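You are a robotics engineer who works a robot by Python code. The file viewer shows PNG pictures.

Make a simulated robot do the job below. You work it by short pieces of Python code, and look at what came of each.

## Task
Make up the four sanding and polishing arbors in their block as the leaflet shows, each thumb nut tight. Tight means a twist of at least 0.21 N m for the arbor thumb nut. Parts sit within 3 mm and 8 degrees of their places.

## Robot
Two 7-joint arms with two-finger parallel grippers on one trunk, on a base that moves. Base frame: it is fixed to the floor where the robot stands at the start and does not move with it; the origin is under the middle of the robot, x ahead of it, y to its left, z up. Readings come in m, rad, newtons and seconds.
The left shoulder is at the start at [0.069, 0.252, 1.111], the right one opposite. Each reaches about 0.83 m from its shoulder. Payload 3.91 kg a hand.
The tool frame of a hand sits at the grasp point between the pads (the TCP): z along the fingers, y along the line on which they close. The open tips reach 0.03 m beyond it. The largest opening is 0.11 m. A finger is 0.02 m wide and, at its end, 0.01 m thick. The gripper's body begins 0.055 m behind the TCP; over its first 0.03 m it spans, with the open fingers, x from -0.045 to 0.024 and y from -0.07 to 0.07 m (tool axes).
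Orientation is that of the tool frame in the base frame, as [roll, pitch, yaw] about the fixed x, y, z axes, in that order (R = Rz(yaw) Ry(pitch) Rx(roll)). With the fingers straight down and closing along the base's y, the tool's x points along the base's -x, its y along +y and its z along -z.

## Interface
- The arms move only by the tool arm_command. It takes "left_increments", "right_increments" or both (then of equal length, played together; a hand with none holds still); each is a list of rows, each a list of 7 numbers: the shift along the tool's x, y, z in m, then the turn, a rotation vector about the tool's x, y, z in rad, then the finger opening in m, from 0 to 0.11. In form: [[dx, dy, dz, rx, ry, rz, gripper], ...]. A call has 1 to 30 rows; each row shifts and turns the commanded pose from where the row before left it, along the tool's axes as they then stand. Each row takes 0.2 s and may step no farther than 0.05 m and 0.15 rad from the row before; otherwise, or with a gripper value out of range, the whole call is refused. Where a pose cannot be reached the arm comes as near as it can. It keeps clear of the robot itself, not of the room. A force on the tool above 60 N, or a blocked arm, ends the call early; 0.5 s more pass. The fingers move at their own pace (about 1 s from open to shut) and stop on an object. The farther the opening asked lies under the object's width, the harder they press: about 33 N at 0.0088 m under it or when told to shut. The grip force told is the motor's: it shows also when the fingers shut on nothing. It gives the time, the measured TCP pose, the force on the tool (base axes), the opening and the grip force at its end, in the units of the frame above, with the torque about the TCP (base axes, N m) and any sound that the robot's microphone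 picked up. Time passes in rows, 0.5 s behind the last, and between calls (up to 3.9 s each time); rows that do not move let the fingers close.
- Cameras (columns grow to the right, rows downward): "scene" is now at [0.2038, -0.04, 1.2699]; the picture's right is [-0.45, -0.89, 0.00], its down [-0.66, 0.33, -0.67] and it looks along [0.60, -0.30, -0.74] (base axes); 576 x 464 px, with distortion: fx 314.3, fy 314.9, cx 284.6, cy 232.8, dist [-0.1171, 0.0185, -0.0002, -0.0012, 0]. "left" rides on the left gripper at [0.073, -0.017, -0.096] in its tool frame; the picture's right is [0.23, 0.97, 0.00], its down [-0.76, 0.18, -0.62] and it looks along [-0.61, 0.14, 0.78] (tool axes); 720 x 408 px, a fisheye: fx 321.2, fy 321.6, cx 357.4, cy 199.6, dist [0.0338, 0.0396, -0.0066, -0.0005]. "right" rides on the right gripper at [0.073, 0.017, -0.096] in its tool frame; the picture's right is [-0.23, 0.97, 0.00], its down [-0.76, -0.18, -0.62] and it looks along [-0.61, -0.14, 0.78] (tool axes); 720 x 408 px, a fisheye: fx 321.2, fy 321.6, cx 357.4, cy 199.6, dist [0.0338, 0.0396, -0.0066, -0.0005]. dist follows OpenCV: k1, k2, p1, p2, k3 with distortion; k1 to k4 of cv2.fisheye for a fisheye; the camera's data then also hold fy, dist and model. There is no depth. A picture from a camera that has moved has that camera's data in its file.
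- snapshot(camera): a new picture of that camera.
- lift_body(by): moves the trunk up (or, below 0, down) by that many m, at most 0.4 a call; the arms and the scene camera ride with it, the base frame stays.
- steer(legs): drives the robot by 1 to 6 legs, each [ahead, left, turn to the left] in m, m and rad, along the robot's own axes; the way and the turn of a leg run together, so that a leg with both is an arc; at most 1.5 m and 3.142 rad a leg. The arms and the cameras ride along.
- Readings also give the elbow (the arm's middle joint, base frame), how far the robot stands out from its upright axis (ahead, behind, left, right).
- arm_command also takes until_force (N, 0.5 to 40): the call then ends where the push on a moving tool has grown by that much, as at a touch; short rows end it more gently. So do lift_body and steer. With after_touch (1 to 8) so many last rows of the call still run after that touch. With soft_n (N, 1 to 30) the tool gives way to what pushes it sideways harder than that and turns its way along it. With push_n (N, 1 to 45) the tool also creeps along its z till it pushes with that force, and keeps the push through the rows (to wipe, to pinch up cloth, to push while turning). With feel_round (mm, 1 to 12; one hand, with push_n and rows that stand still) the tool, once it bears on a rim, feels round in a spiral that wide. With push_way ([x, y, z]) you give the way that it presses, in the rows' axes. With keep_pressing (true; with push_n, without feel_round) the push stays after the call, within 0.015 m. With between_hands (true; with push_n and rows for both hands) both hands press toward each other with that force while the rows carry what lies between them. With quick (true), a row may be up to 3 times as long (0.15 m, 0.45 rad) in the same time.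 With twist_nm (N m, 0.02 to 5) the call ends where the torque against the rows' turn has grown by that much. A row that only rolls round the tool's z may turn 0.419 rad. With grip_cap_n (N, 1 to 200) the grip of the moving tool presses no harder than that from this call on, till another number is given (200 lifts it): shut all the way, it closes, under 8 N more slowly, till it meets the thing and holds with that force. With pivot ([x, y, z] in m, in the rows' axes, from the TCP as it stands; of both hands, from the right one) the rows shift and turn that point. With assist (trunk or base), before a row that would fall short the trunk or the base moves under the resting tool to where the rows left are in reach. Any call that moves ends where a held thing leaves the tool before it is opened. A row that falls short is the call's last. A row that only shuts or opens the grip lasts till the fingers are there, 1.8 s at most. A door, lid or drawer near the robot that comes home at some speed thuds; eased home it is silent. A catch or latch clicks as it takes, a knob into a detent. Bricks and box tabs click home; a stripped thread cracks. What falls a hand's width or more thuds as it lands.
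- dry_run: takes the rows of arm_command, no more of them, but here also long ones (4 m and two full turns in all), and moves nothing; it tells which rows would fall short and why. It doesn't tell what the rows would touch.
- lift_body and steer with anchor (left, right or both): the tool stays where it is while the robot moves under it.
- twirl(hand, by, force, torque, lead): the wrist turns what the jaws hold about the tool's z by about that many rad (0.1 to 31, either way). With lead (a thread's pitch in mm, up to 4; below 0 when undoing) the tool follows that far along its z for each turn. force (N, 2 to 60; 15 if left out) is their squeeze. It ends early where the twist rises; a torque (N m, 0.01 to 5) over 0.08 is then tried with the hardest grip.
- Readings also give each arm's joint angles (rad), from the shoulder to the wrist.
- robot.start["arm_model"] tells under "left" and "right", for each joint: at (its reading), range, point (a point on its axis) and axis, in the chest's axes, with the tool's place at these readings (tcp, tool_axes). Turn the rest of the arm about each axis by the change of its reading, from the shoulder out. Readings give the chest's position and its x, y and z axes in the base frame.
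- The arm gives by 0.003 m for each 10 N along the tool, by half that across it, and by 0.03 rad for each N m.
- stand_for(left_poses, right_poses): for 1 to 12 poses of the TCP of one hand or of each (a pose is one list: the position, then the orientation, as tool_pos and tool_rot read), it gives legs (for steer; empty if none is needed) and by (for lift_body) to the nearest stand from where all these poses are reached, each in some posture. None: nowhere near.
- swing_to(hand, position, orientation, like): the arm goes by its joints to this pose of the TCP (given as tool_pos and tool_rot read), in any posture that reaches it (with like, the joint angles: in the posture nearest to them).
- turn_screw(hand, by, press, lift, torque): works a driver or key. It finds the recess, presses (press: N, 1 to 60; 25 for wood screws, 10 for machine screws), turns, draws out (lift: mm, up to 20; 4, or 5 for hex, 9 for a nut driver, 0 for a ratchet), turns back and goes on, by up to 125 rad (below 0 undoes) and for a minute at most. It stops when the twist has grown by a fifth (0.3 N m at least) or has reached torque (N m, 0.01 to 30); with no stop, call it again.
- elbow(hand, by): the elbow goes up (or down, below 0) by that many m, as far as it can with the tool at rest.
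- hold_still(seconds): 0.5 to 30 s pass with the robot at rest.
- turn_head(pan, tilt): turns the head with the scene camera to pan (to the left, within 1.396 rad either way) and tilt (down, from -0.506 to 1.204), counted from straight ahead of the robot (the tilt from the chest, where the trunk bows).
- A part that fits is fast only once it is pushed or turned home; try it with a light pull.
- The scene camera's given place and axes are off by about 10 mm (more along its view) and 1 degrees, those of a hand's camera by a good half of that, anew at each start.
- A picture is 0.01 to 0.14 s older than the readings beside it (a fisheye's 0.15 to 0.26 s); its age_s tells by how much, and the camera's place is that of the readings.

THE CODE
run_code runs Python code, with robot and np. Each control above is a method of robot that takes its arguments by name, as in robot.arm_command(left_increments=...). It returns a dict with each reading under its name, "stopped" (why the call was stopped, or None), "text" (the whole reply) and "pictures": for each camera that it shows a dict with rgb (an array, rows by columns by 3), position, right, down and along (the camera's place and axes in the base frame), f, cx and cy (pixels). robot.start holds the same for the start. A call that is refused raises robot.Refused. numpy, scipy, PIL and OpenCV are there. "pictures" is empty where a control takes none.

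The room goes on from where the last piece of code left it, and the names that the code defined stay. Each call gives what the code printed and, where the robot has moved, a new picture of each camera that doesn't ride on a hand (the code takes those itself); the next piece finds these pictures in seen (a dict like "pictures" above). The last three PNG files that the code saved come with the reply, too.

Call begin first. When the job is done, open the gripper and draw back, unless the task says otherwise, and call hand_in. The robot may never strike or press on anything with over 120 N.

Request:
begin()

```text
The code runs in /workdir/runs/start0.
time_s: 0.0
left_tool_pos: [0.4314, 0.0263, 1.1735]
left_tool_rot: [-3.14, 0.002, 3.141]
left_wrist_force: [-0.6, 0.2, 0.0]
left_torque: [0.0, -0.02, 0.03]
left_grip_width: 0.11
left_finger_force: 0.0
left_joint angles: [2.543, 0.264, -1.384, 1.569, 2.039, -1.855, 1.417]
left_elbow: [0.3617, 0.3069, 1.264]
right_tool_pos: [0.34, -0.3644, 1.0823]
right_tool_rot: [-3.141, 0.001, -3.141]
right_wrist_force: [1.0, 0.4, -0.1]
right_torque: [-0.01, -0.01, -0.01]
right_grip_width: 0.1099
right_finger_force: 0.0
right_joint angles: [0.539, 2.019, 0.312, 2.234, 2.129, -1.546, 0.721]
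right_elbow: [0.0914, -0.548, 1.2655]
trunk travel left (down, up): [-0.375, 0.139]
robot x, y, heading: [0.0003, -0.0006, -0.004]
stands out: [0.477, 0.3, 0.376, 0.628]
chest position: [0.0533, 0.0008, 1.1215]
chest axes: [[0.8749, 0.0, -0.4843], [0.0, 1.0, 0.0], [0.4843, 0.0, 0.8749]]
head pan, tilt: [-0.464, 0.831]
at 0 s; pictures: scene
```

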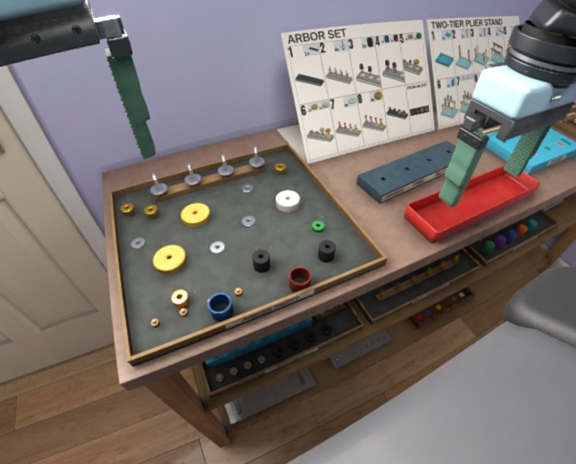

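```python
from PIL import Image
import cv2, os
print(os.getcwd())
print({k:v for k,v in robot.start.items() if k not in('pictures','text')})
def save(p,name,scale=1):
    im=Image.fromarray(np.asarray(p['rgb']).astype('uint8'))
    if scale!=1: im=im.resize((int(im.width*scale),int(im.height*scale)),Image.LANCZOS)
    im.save(name)
for c in ['scene','left','right']:
    r=robot.snapshot(camera=c)
    p=r['pictures'][c]
    print(c,{k:v for k,v in p.items() if k!='rgb'})
    save(p,c+'.png',2)
```

```text
/workdir/runs/start0
{'stopped': None, 'time_s': 0.0, 'left_tool_pos': [0.4314, 0.0263, 1.1735], 'left_tool_rot': [-3.14, 0.002, 3.141], 'left_wrist_force': [-0.6, 0.2, 0.0], 'left_torque': [0.0, -0.02, 0.03], 'left_grip_width': 0.11, 'left_finger_force': 0.0, 'left_joint angles': [2.543, 0.264, -1.384, 1.569, 2.039, -1.855, 1.417], 'left_elbow': [0.3617, 0.3069, 1.264], 'right_tool_pos': [0.34, -0.3644, 1.0823], 'right_tool_rot': [-3.141, 0.001, -3.141], 'right_wrist_force': [1.0, 0.4, -0.1], 'right_torque': [-0.01, -0.01, -0.01], 'right_grip_width': 0.1099, 'right_finger_force': 0.0, 'right_joint angles': [0.539, 2.019, 0.312, 2.234, 2.129, -1.546, 0.721], 'right_elbow': [0.0914, -0.548, 1.2655], 'trunk travel left (down, up)': [-0.375, 0.139], 'robot x, y, heading': [0.0003, -0.0006, -0.004], 'stands out': [0.477, 0.3, 0.376, 0.628], 'chest position': [0.0533, 0.0008, 1.1215], 'chest axes': [[0.8749, 0.0, -0.4843], [0.0, 1.0, 0.0], [0.4843, 0.0, 0.8749]], 'head pan, tilt': [-0.464, 0.831], 'arm_model': {'left': {'at': [2.54225, 0.2632, -1.38405, 1.56905, 2.03924, -1.85616, 1.41773], 'range': [[-1.15192, 2.96706], [-0.40143, 2.56563], [-2.56563, 2.56563], [0.03491, 2.51327], [-2.86234, 2.86234], [-2.00713, 2.00713], [-3.00197, 3.00197]], 'point': [[0.02, 0.182, 0.0],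 [0.02, 0.252, 0.0], [0.0744, 0.278, 0.0796], [0.201, 0.3101, 0.2748], [0.2165, 0.2247, 0.3299], [0.2148, 0.0266, 0.3961], [0.2415, 0.0266, 0.348]], 'axis': [[0.0, -1.0, 0.0], [-0.8257, 0.0, 0.5641], [-0.5447, -0.2601, -0.7973], [0.8386, -0.1793, -0.5144], [0.0082, 0.9483, -0.3172], [-0.8647, -0.1526, -0.4786], [-0.4843, 0.0, 0.8749]], 'slides': [False, False, False, False, False, False, False], 'tcp': [0.3068, 0.0266, 0.2299], 'tool_axes': [[-0.8749, -0.0001, -0.4843], [-0.0001, 1.0, 0.0], [0.4843, 0.0, -0.8749]]}, 'right': {'at': [0.53983, 2.01847, 0.31154, 2.23455, 2.12983, -1.54689, 0.7203], 'range': [[-1.15192, 2.96706], [-0.40143, 2.56563], [-2.56563, 2.56563], [0.03491, 2.51327], [-2.86234, 2.86234], [-2.00713, 2.00713], [-3.00197, 3.00197]], 'point': [[0.02, -0.182, 0.0], [0.02, -0.252, 0.0], [-0.0022, -0.342, 0.0371], [-0.0338, -0.548, 0.1454], [0.0391, -0.502, 0.2013], [0.1787, -0.3641, 0.273], [0.2054, -0.3642, 0.2249]], 'axis': [[0.0, -1.0, 0.0], [-0.8578, 0.0, -0.514], [-0.2225, -0.9014, 0.3714], [-0.704, 0.4121, 0.5785], [0.6684, 0.6599, 0.3433], [0.577, -0.7512, 0.3205], [0.4852, -0.0003, -0.8744]], 'slides': [False, False, False, False, False, False, False], 'tcp': [0.2709, -0.3642, 0.1069], 'tool_axes': [[-0.8744, -0.0007, -0.4852], [-0.0004, 1.0, -0.0006], [0.4852, -0.0003, -0.8744]]}}}
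scene {'position': array([ 0.2038, -0.04  ,  1.2699]), 'right': array([-0.448, -0.894,  0.   ]), 'down': array([-0.6606,  0.331 , -0.6738]), 'along': array([ 0.6024, -0.3019, -0.7389]), 'f': 314.3, 'cx': 284.6, 'cy': 232.8, 'fy': 314.9, 'dist': array([-0.1171,  0.0185, -0.0002, -0.0012,  0.    ]), 'model': 'radial', 'age_s': 0.023}
left {'position': array([0.3584, 0.0086, 1.2682]), 'right': array([-0.2271,  0.9738,  0.001 ]), 'down': array([0.7613, 0.177 , 0.6238]), 'along': array([ 0.6073,  0.1423, -0.7817]), 'f': 321.2, 'cx': 357.4, 'cy': 199.6, 'fy': 321.6, 'dist': array([ 0.0338,  0.0396, -0.0066, -0.0005]), 'model': 'fisheye', 'age_s': 0.204}
right {'position': array([ 0.2681, -0.3466,  1.1773]), 'right': array([ 2.260e-01,  9.741e-01, -1.000e-04]), 'down': array([ 0.7608, -0.1764,  0.6247]), 'along': array([ 0.6084, -0.1411, -0.781 ]), 'f': 321.2, 'cx': 357.4, 'cy': 199.6, 'fy': 321.6, 'dist': array([ 0.0338,  0.0396, -0.0066, -0.0005]), 'model': 'fisheye', 'age_s': 0.245}
at 0 s; pictures: scene.png, left.png, right.png
```

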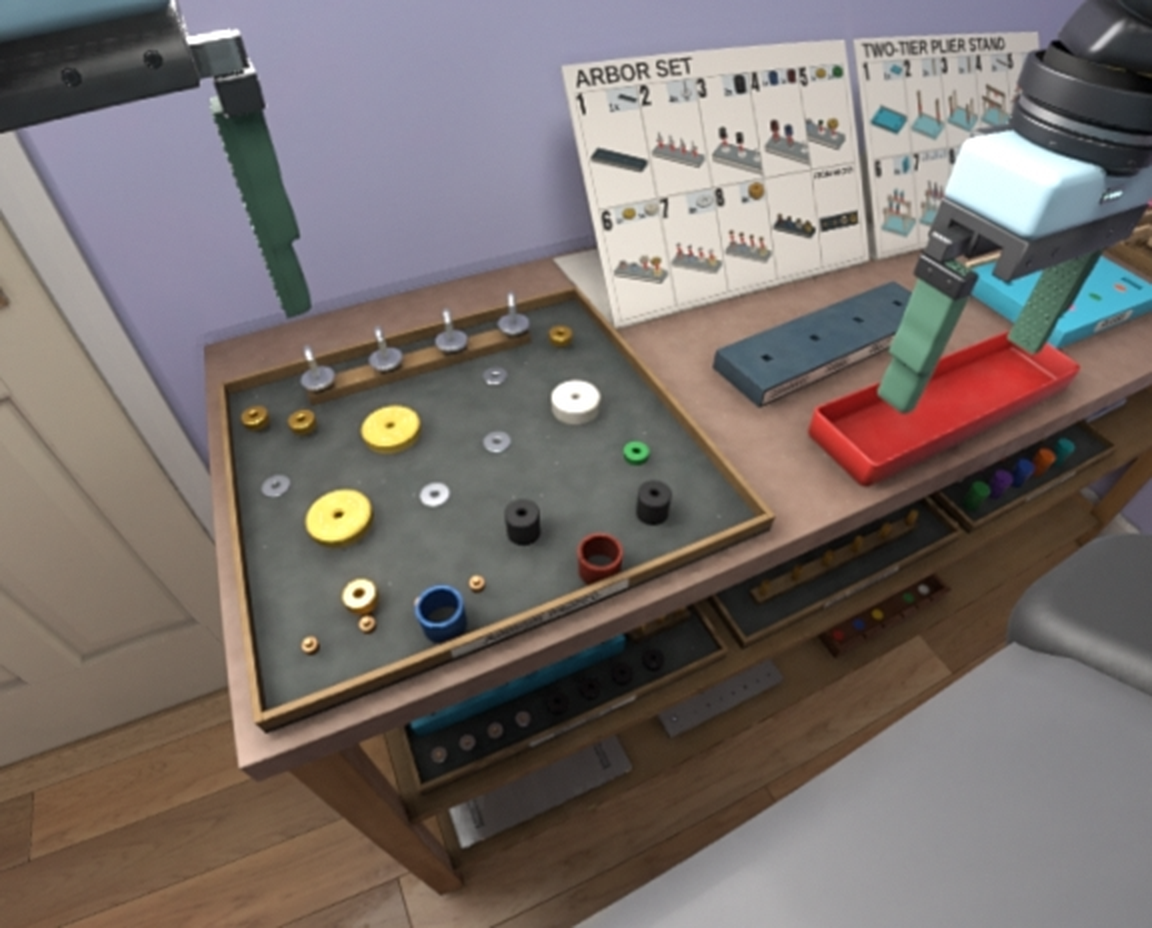

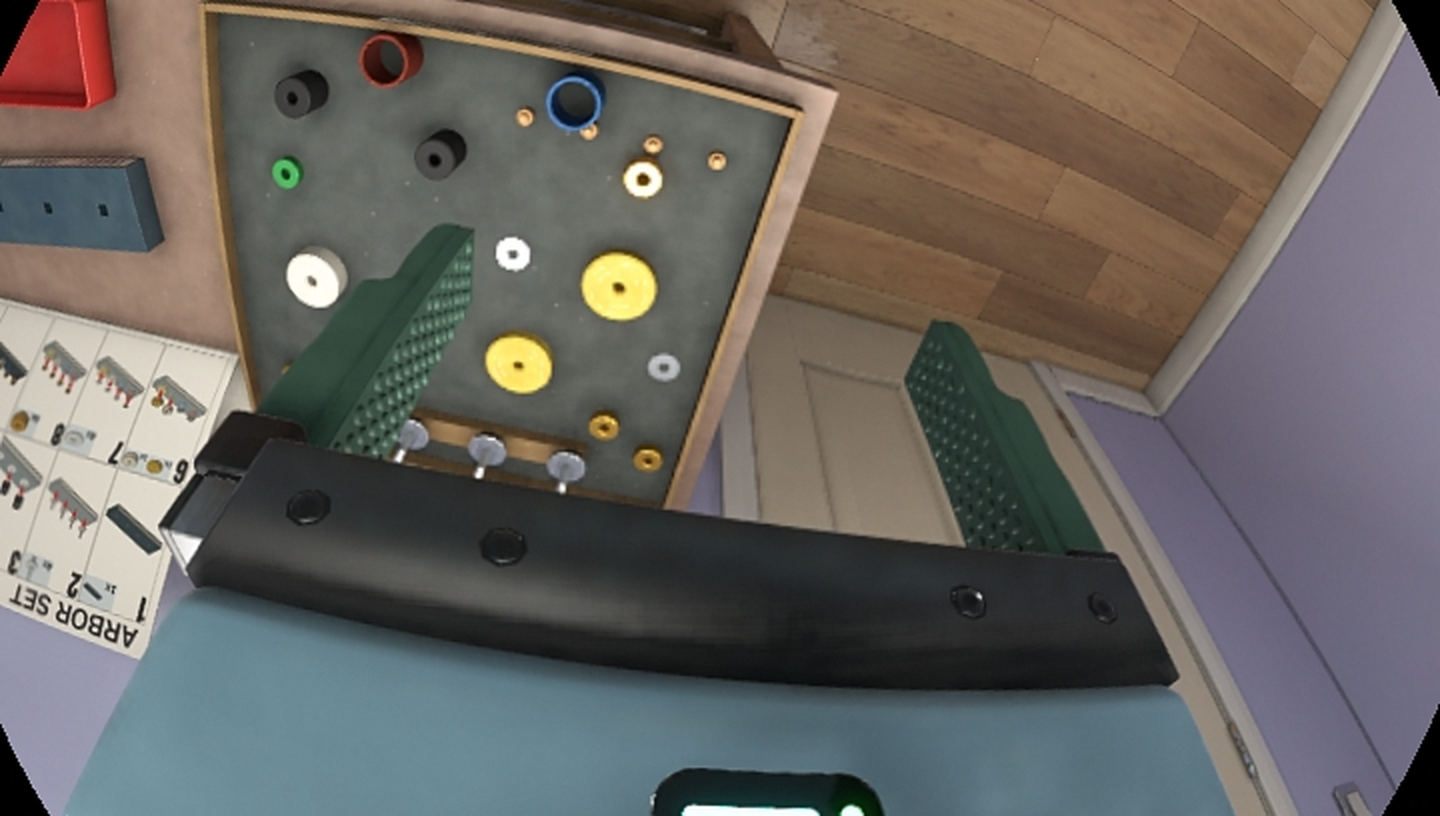

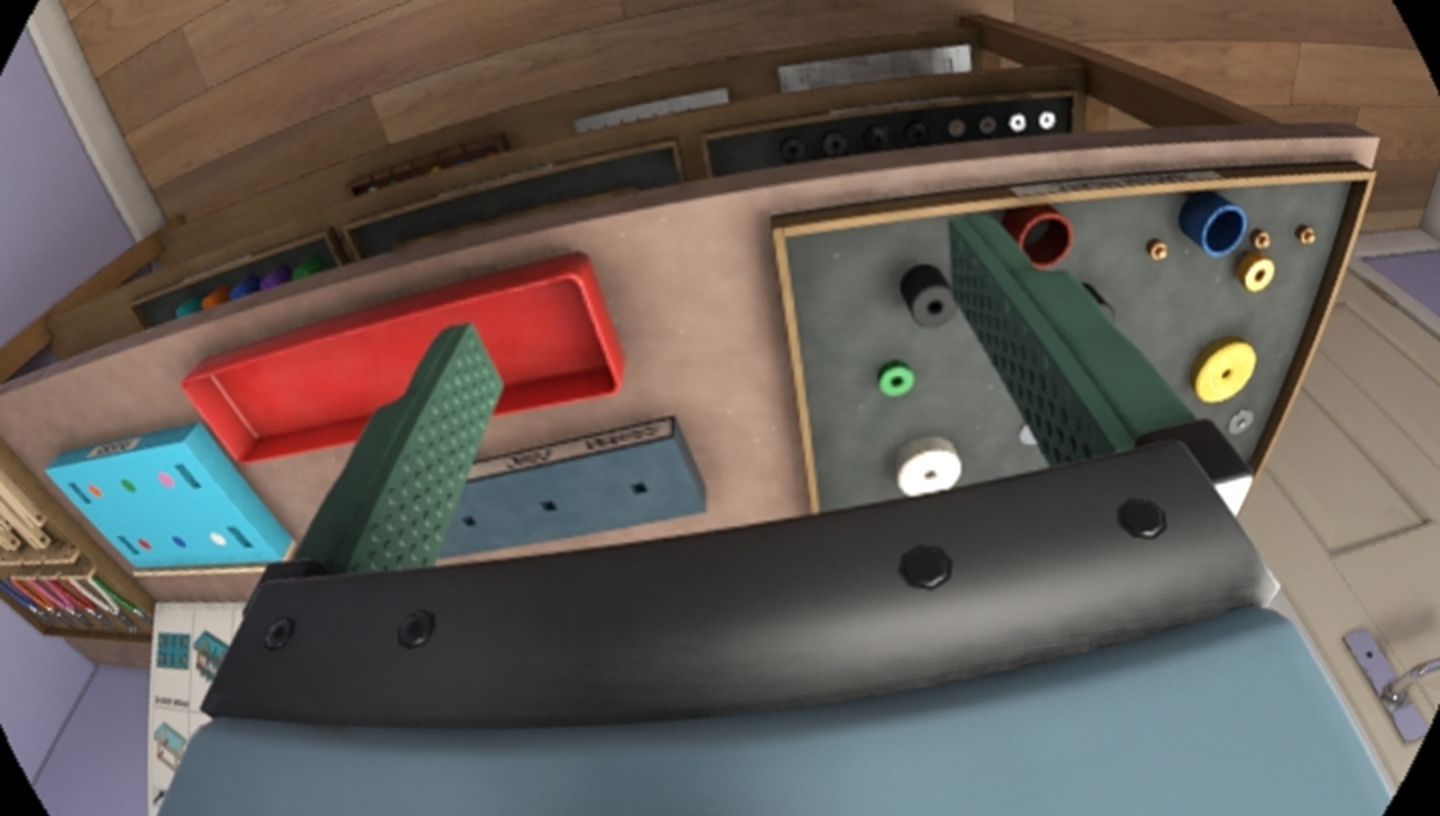

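```python
lib = r'''
import numpy as np, cv2, pickle, time
from PIL import Image, ImageDraw
from scipy.spatial.transform import Rotation as Rot
np.set_printoptions(precision=4,suppress=True,linewidth=160)
def save(p,name,scale=1,crop=None,rot=False):
    im=Image.fromarray(np.asarray(p['rgb']).astype('uint8'))
    if crop is not None: im=im.crop(crop)
    if scale!=1: im=im.resize((int(im.width*scale),int(im.height*scale)),Image.BICUBIC)
    if rot: im=im.rotate(180)
    im.save(name)
def Kmat(p): return np.array([[p['f'],0,p['cx']],[0,p['fy'],p['cy']],[0,0,1.]])
def Rcam(p):
    R=np.array([p['right'],p['down'],p['along']]).T
    u,s,v=np.linalg.svd(R); return u@v
def camray(p,uv):
    uv=np.asarray(uv,float).reshape(-1,2)
    if p['model']=='fisheye':
        xd=(uv[:,0]-p['cx'])/p['f']; yd=(uv[:,1]-p['cy'])/p['fy']
        td=np.hypot(xd,yd); k=p['dist']; t=td.copy()
        for i in range(20):
            f=t*(1+k[0]*t**2+k[1]*t**4+k[2]*t**6+k[3]*t**8)-td
            df=1+3*k[0]*t**2+5*k[1]*t**4+7*k[2]*t**6+9*k[3]*t**8
            t-=f/df
        s=np.sin(t)/np.maximum(td,1e-12)
        d=np.c_[xd*s,yd*s,np.cos(t)]
    else:
        n=cv2.undistortPointsIter(uv.reshape(-1,1,2),Kmat(p),np.asarray(p['dist'],float),None,None,(3,50,1e-9)).reshape(-1,2)
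        d=np.c_[n,np.ones(len(n))]; d/=np.linalg.norm(d,axis=1)[:,None]
    return d
def ray(p,uv):
    d=camray(p,uv)@Rcam(p).T
    return d[0] if np.ndim(uv)==1 else d
def camproj(p,c):
    if p['model']=='fisheye':
        r=np.hypot(c[:,0],c[:,1]); t=np.arctan2(r,c[:,2]); k=p['dist']
        td=t*(1+k[0]*t**2+k[1]*t**4+k[2]*t**6+k[3]*t**8)
        s=td/np.maximum(r,1e-12)
        return np.c_[p['cx']+p['f']*c[:,0]*s,p['cy']+p['fy']*c[:,1]*s]
    x=c[:,0]/c[:,2]; y=c[:,1]/c[:,2]; k1,k2,p1,p2,k3=p['dist']; r2=x*x+y*y
    g=1+k1*r2+k2*r2**2+k3*r2**3
    return np.c_[p['cx']+p['f']*(x*g+2*p1*x*y+p2*(r2+2*x*x)),p['cy']+p['fy']*(y*g+p1*(r2+2*y*y)+2*p2*x*y)]
def proj(p,X):
    X=np.asarray(X,float)
    c=(X.reshape(-1,3)-p['position'])@Rcam(p)
    uv=camproj(p,c)
    return uv[0] if X.ndim==1 else uv
def onz(p,uv,z):
    d=ray(p,uv); o=np.asarray(p['position'])
    if d.ndim==1: return o+d*(z-o[2])/d[2]
    return o+d*((z-o[2])/d[:,2])[:,None]
def tri(obs):
    A=np.zeros((3,3)); b=np.zeros(3)
    for p,uv in obs:
        d=ray(p,uv); M=np.eye(3)-np.outer(d,d); A+=M; b+=M@p['position']
    X=np.linalg.solve(A,b)
    return X,[np.round(proj(p,X)-np.asarray(uv),1) for p,uv in obs]
def warp(p,origin,ex,ey,w,h):
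    g=np.asarray(origin)+np.arange(w)[None,:,None]*np.asarray(ex)+np.arange(h)[:,None,None]*np.asarray(ey)
    uv=proj(p,g.reshape(-1,3)).reshape(h,w,2).astype('float32')
    return cv2.remap(np.asarray(p['rgb']).astype('uint8'),uv[...,0],uv[...,1],cv2.INTER_CUBIC)
def rpy(r): return Rot.from_euler('xyz',r).as_matrix()
def torpy(R): return list(Rot.from_matrix(R).as_euler('xyz'))
def Rx(a): return Rot.from_rotvec([a,0,0]).as_matrix()
def Ry(a): return Rot.from_rotvec([0,a,0]).as_matrix()
def Rz(a): return Rot.from_rotvec([0,0,a]).as_matrix()
RD=np.diag([-1.,1,-1])
def down(yaw=0,pitch=0): 
    # pitch>0: fingers point forward (base +x at yaw 0)
    return Rz(np.radians(yaw))@Ry(-np.radians(pitch))@RD
'''
open('lib.py','w').write(lib); exec(lib)
P0={c:robot.snapshot(camera=c)['pictures'][c] for c in ['scene','left','right']}
h=lambda u,v:((u-.5)/2,(v-.5)/2)
for n,a,b,c in [('white',(575,397),(312,281),(930,474)),('green',(636,451),(285,173),(896,380)),('yel',(338,514),(619,288),(1226,373)),('hole1',(767,357),(103,210),(640,488)),('washer',(276,486),(664,367),(1240,422))]:
    print(n,tri([(P0['scene'],h(*a)),(P0['left'],h(*b)),(P0['right'],h(*c))]))
print(tri([(P0['scene'],h(616,326)),(P0['left'],h(238,353))]))
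print(tri([(P0['scene'],h(562,66)),(P0['left'],h(142,658))]))
r=robot.snapshot(camera='left'); print(r.keys()); print(r['text'])
```

```text
white (array([ 0.6383, -0.264 ,  0.8428]), [array([ 0.1, -1.2]), array([ 1.5, -1.8]), array([-0.4,  0.8])])
green (array([ 0.5499, -0.285 ,  0.8334]), [array([ 0. , -0.6]), array([ 1.3, -1.8]), array([-0.4,  1.6])])
yel (array([ 0.5992, -0.0081,  0.8381]), [array([-0.4, -1.1]), array([ 1.2, -2.1]), array([-0.6,  0.9])])
hole1 (array([ 0.5979, -0.4817,  0.8465]), [array([ 0.1, -0.4]), array([ 1. , -1.2]), array([-0.3,  1.2])])
washer (array([0.6726, 0.0399, 0.8263]), [array([-0.4, -1.8]), array([ 1.2, -2. ]), array([-0.6,  0.2])])
(array([ 0.7511, -0.3788,  0.8233]), [array([ 0.4, -0.9]), array([ 1. , -0.6])])
(array([ 0.8809, -0.3712,  1.0872]), [array([ 0.3, -2. ]), array([ 1.4, -1.9])])
dict_keys(['stopped', 'text', 'taken', 'pictures'])
taken
at 0 s; pictures: none, as the robot has not moved
```

```python
lib2 = r'''
ST={}
G={'left':0.11,'right':0.11}
def upd(r):
    for k,v in r.items():
        if k not in('pictures',): ST[k]=v
    return r
def pose(hand): return np.array(ST[hand+'_tool_pos']),rpy(ST[hand+'_tool_rot'])
def show(hand,r=None,tag=''):
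    r=r or ST
    print(tag,'t',r.get('time_s'),'pos',r[hand+'_tool_pos'],'rot',r[hand+'_tool_rot'],'F',r[hand+'_wrist_force'],'T',r[hand+'_torque'],'w',r[hand+'_grip_width'],'gf',r[hand+'_finger_force'],'STOP:' + str(r['stopped']) if r['stopped'] else '', {k:v for k,v in r.items() if 'sound' in k or 'heard' in k} or '')
def mkrows(p0,R0,p1,R1,g,step=0.03,astep=0.12,nmin=1):
    rv=Rot.from_matrix(R0.T@R1).as_rotvec(); d=np.asarray(p1)-p0
    n=int(max(nmin,np.ceil(np.linalg.norm(d)/step-1e-9),np.ceil(np.linalg.norm(rv)/astep-1e-9)))
    rows=[];R=R0.copy(); dR=Rot.from_rotvec(rv/n).as_matrix()
    for i in range(n):
        rows.append([float(x) for x in list(R.T@d/n)+list(rv/n)+[g]]); R=R@dR
    return rows
def cmd(hand,rows,**kw):
    r=robot.arm_command(**{hand+'_increments':rows},**kw); upd(r); G[hand]=rows[-1][6]
    return r
def move(hand,p=None,R=None,g=None,step=0.03,astep=0.12,nmin=1,v=True,**kw):
    p0,R0=pose(hand)
    p=p0 if p is None else np.asarray(p,float); R=R0 if R is None else R; g=G[hand] if g is None else g
    rows=mkrows(p0,R0,p,R,g,step,astep,nmin)
    for i in range(0,len(rows),30):
        r=cmd(hand,rows[i:i+30],**kw)
        if r['stopped']: break
    if v or r['stopped']: show(hand,r)
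    return r
def dry(hand,way):
    p0,R0=pose(hand); rows=[]
    for p,R in way:
        rows+=mkrows(p0,R0,p,R,G[hand],4,3.2); p0,R0=np.asarray(p,float),R
    return robot.dry_run(**{hand+'_increments':rows})['text']
def snap(c):
    p=robot.snapshot(camera=c)['pictures'][c]
    if c!='scene': p['tool']=pose(c)
    return p
'''
open('lib2.py','w').write(lib2); exec(lib2)
upd(robot.start)
print(dry('right',[([0.5,-0.5,1.08],down(0,38)),([0.66,-0.56,0.99],down(0,38))]))
print(dry('right',[([0.5,-0.5,1.08],down(0,38)),([0.66,-0.7,0.99],down(0,38))]))
def PP(p,R): return [float(x) for x in list(p)+torpy(R)]
print(robot.stand_for(right_poses=[PP([0.5,0.05,0.84],down()),PP([0.75,0.0,0.86],down()),PP([0.6,-0.7,0.95],down()),PP([0.6,-0.7,0.86],down())])['text'])
for n,a,z in [('tblcorner',(240,766),.825),('tbl far',(205,344),.825),('tbl edge',(1150,378),.825),('leaf br',(869,262),.825),('hole4',(899,302),.846),('arb1',(316,378),.86),('arb4',(513,322),.86)]:
    print(n,onz(P0['scene'],h(*a),z))
```

```text
every row is in reach
right hand would fall short: row 2 (row 2: the arm is stretched; short by 0.012 m and 0.0 rad; no clear posture reaches the last pose from here; it does with the base 0.1 m ahead and 0.0 to the left; it does with the tool turned by [-0.297, -0.367, -0.227] rad about the base axes; with assist the robot looks for a place from which the rows are in reach)
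legs: [[0.075, -0.225, 0.0], [0.0, 0.0, 1.047]]
by: 0.0
tblcorner [0.4169 0.1097 0.825 ]
tbl far [0.9479 0.0875 0.825 ]
tbl edge [ 0.3732 -0.9402  0.825 ]
leaf br [ 0.7285 -0.7866  0.825 ]
hole4 [ 0.6134 -0.7125  0.846 ]
arb1 [ 0.7658 -0.0279  0.86  ]
arb4 [ 0.7623 -0.2486  0.86  ]
at 0 s; pictures: scene
```

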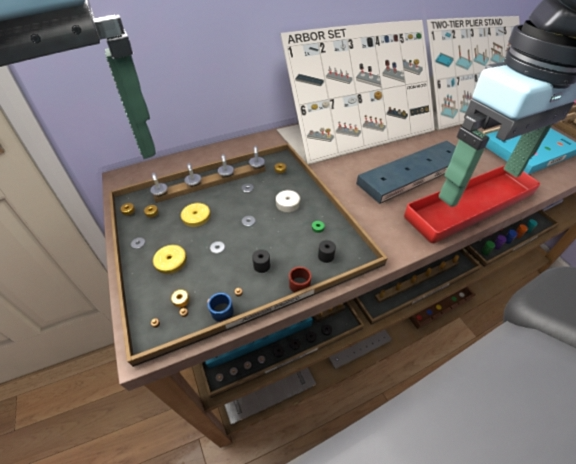

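```python
move('right',[0.5,-0.5,1.08],down(0,42))
move('right',[0.62,-0.56,1.02],down(0,45))
L1=snap('right'); save(L1,'a.png',2,rot=True)
print(ST['right_joint angles'],ST['right_elbow'],ST['stands out'])
```

```text
t 2.0 pos [0.4998, -0.4995, 1.0792] rot [3.139, 0.728, 3.141] F [-0.5, -0.4, 0.8] T [0.0, -0.02, -0.01] w 0.1099 gf 0.0  
 t 3.6 pos [0.621, -0.5619, 1.0221] rot [-3.13, 0.791, -3.135] F [0.1, -0.5, 0.2] T [0.01, -0.02, 0.0] w 0.1099 gf 0.0  
[-0.159, 1.998, 0.429, 1.443, 1.864, -0.562, 0.103] [0.1851, -0.5494, 1.2128] [0.649, 0.299, 0.376, 0.632]
at 4 s; pictures: scene, a.png
```

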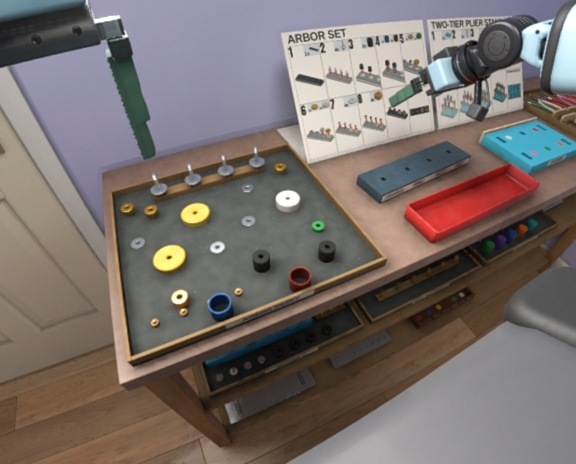

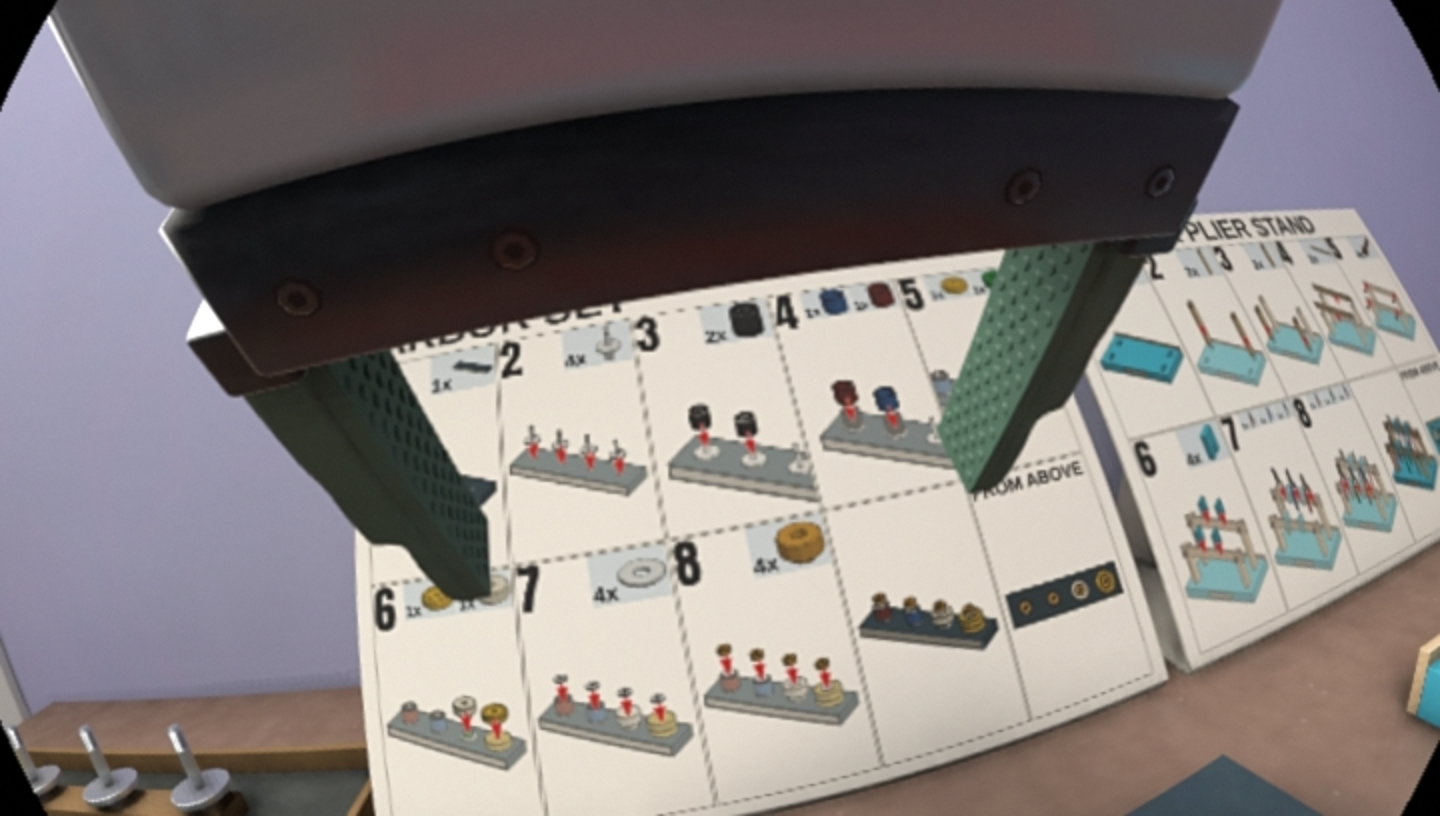

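```python
r=upd(robot.turn_head(pan=-1.2,tilt=1.0)); print(r['text']); save(snap('scene'),'a.png',1.5)
r=upd(robot.turn_head(pan=1.2,tilt=1.1)); save(snap('scene'),'b.png',1.5)
r=upd(robot.turn_head(pan=-0.45,tilt=0.75))
```

```text
time_s: 5.0
left_tool_pos: [0.4314, 0.0264, 1.1735]
left_tool_rot: [-3.14, 0.002, 3.141]
left_wrist_force: [-0.6, 0.0, -0.6]
left_torque: [-0.05, -0.01, 0.07]
left_grip_width: 0.11
left_finger_force: 0.0
left_joint angles: [2.541, 0.264, -1.384, 1.571, 2.039, -1.855, 1.417]
left_elbow: [0.3588, 0.3088, 1.2645]
right_tool_pos: [0.6206, -0.5621, 1.0218]
right_tool_rot: [-3.13, 0.791, -3.135]
right_wrist_force: [0.3, 0.7, -0.1]
right_torque: [0.0, -0.02, 0.02]
right_grip_width: 0.1099
right_finger_force: 0.0
right_joint angles: [-0.159, 1.998, 0.426, 1.445, 1.861, -0.56, 0.106]
right_elbow: [0.1852, -0.5487, 1.2124]
trunk travel left (down, up): [-0.375, 0.139]
robot x, y, heading: [0.0003, -0.0006, -0.004]
stands out: [0.649, 0.299, 0.376, 0.632]
chest position: [0.0532, 0.0008, 1.122]
chest axes: [[0.8752, 0.0, -0.4837], [0.0, 1.0, 0.0], [0.4837, 0.0, 0.8752]]
head pan, tilt: [-1.201, 1.0]
at 11 s; pictures: scene, a.png, b.png
```

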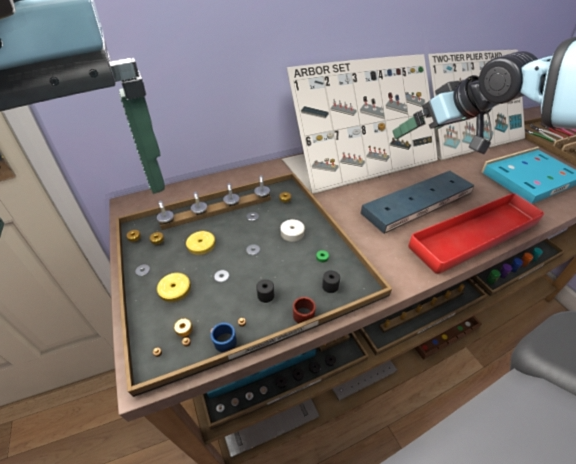

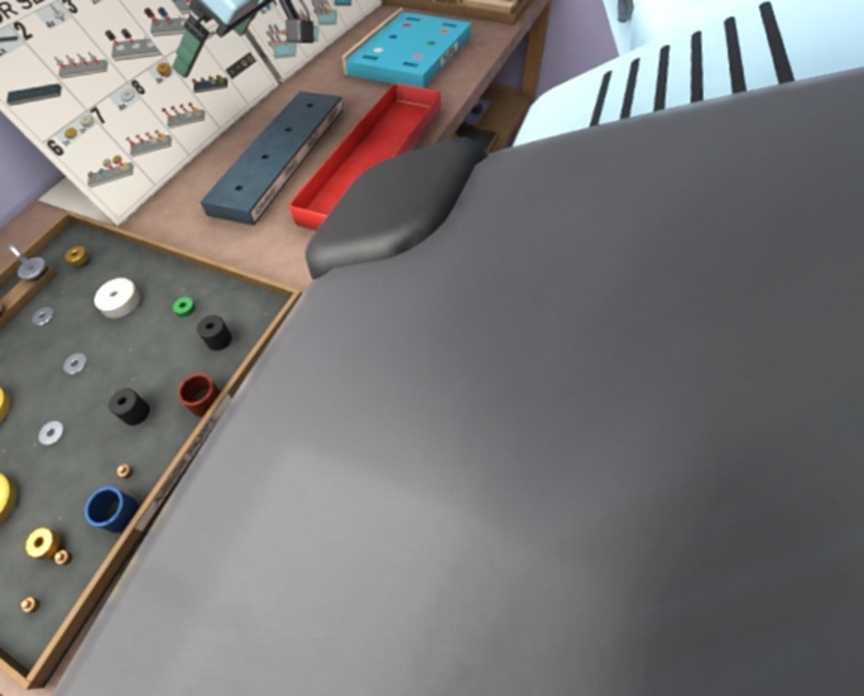

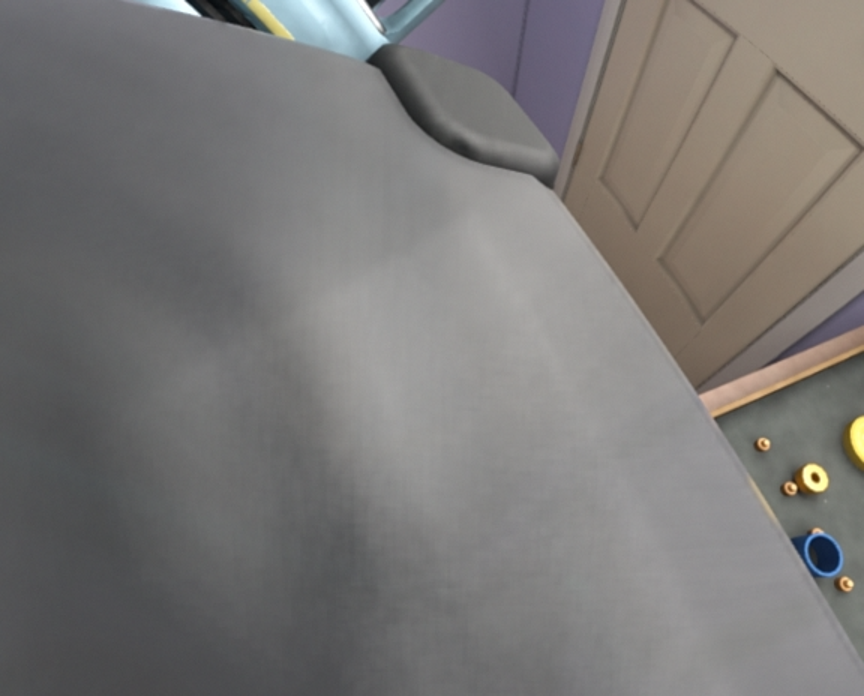

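```python
move('right',[0.55,-0.40,1.08],down(0,45))
r=upd(robot.steer(legs=[[0.04,-0.25,0]])); print(r['text'])
L2=snap('right'); save(L2,'a.png',2,rot=True)
```

```text
t 12.7 pos [0.5512, -0.3993, 1.0816] rot [-3.14, 0.785, 3.139] F [0.5, -0.5, 0.2] T [-0.02, 0.01, 0.0] w 0.1099 gf 0.0  
time_s: 15.4
left_tool_pos: [0.4731, -0.2308, 1.1727]
left_tool_rot: [-3.141, 0.002, 3.138]
left_wrist_force: [-0.5, -0.3, -0.4]
left_torque: [0.01, 0.02, -0.01]
left_grip_width: 0.11
left_finger_force: 0.0
left_joint angles: [2.541, 0.264, -1.384, 1.569, 2.039, -1.855, 1.417]
left_elbow: [0.4039, 0.0513, 1.261]
right_tool_pos: [0.5895, -0.6578, 1.081]
right_tool_rot: [3.139, 0.786, 3.139]
right_wrist_force: [-0.4, 0.1, 0.9]
right_torque: [-0.04, -0.03, 0.0]
right_grip_width: 0.1099
right_finger_force: 0.1
right_joint angles: [0.246, 2.128, 0.264, 2.021, 1.452, -0.695, 0.878]
right_elbow: [0.1808, -0.7873, 1.2814]
trunk travel left (down, up): [-0.375, 0.139]
robot x, y, heading: [0.0388, -0.2591, 0.001]
stands out: [0.579, 0.299, 0.376, 0.611]
chest position: [0.0922, -0.2561, 1.1208]
chest axes: [[0.8748, -0.0026, -0.4844], [0.003, 1.0, 0.0001], [0.4844, -0.0016, 0.8748]]
head pan, tilt: [-0.449, 0.75]
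at 15 s; pictures: scene, a.png
```

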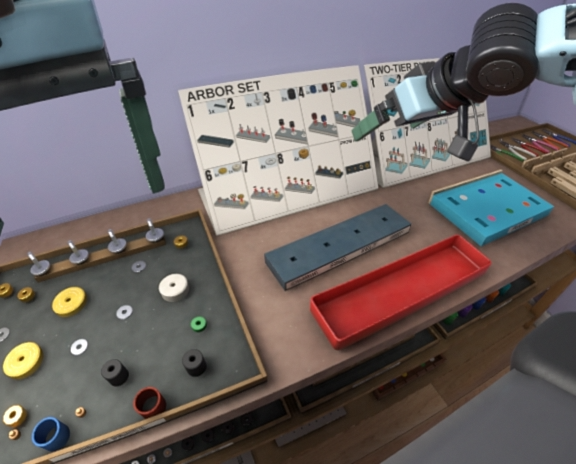

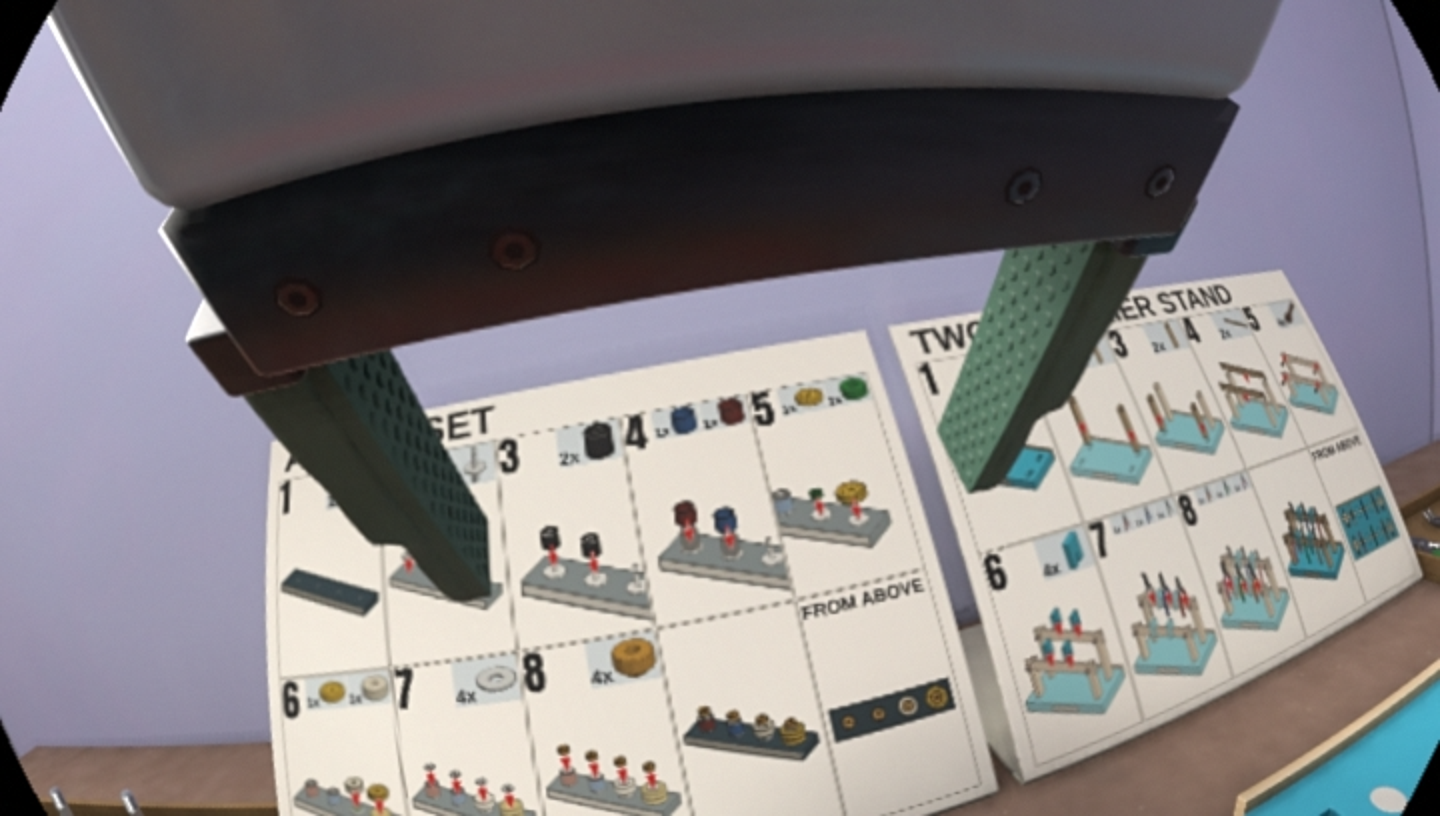

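```python
hr=lambda u,v:((1439-u-.5)/2,(815-v-.5)/2)
for n,a,b in [('nut8',(799,541),(633,657)),('drum',(746,320),(599,440)),('br',(1166,678),(997,792)),('fa',(1104,580),(937,696)),('w7',(641,574),(495,679)),('6',(385,609),(291,700))]:
    print(n,tri([(L1,hr(*a)),(L2,hr(*b))]))
for p in (L1,L2):
    t,R=p['tool']; print(R.T@(p['position']-t), R.T@Rcam(p))
for y in(-0.45,-0.6,-0.72):
    print(dry('right',[([0.72,y,1.0],down(0,45))]), dry('right',[([0.69,y,0.93],down(0,35))]))
```

```text
nut8 (array([ 0.8071, -0.6149,  0.9291]), [array([-0.2, -0.2]), array([0.1, 0.2])])
drum (array([ 0.8746, -0.618 ,  1.0446]), [array([0.2, 0.2]), array([-0.2, -0.2])])
br (array([ 0.738 , -0.8002,  0.8187]), [array([-0.6, -0.7]), array([0.5, 0.7])])
fa (array([ 0.7729, -0.7804,  0.8744]), [array([-0.1, -0.2]), array([0.1, 0.2])])
w7 (array([ 0.8107, -0.5333,  0.9278]), [array([0.2, 0.2]), array([-0.2, -0.2])])
6 (array([ 0.8145, -0.3964,  0.9292]), [array([-0.1, -0.1]), array([0.1, 0.1])])
[ 0.0729  0.0183 -0.0935] [[-0.2256 -0.7623 -0.6066]
 [ 0.9742 -0.1788 -0.1376]
 [-0.0036 -0.622   0.783 ]]
[ 0.0712  0.0185 -0.0932] [[-0.2274 -0.7617 -0.6067]
 [ 0.9738 -0.1762 -0.1438]
 [ 0.0026 -0.6235  0.7818]]
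every row is in reach every row is in reach
every row is in reach every row is in reach
every row is in reach every row is in reach
at 15 s; pictures: scene
```

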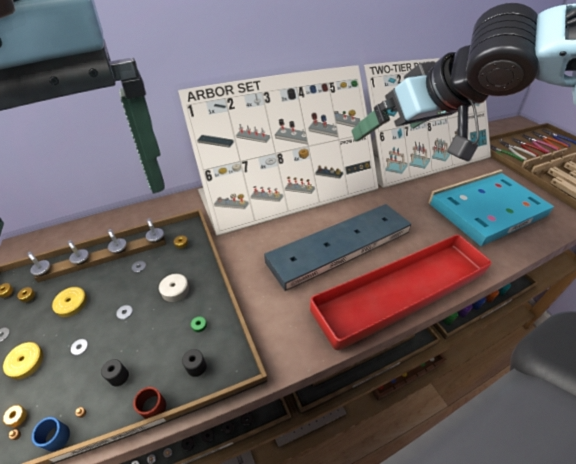

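```python
LU=[]
for i,y in enumerate((-0.72,-0.6,-0.47)):
    move('right',[0.755,y,1.03],down(0,42))
    p=snap('right'); LU.append(p); save(p,'abc'[i]+'.png',3,crop=(120,0,600,290),rot=True)
```

```text
t 17.3 pos [0.7554, -0.7219, 1.0293] rot [3.139, 0.735, 3.14] F [-0.1, -0.2, 0.6] T [0.03, 0.03, 0.0] w 0.1099 gf 0.1  
 t 18.7 pos [0.754, -0.5995, 1.0312] rot [-3.136, 0.732, 3.139] F [-0.2, 0.5, 0.5] T [-0.01, -0.04, 0.02] w 0.1099 gf 0.2  
 t 20.1 pos [0.757, -0.4691, 1.0285] rot [-3.14, 0.732, -3.136] F [-0.1, 1.1, 0.1] T [-0.01, 0.05, -0.01] w 0.1099 gf 0.1
at 20 s; pictures: scene, a.png, b.png, c.png
```

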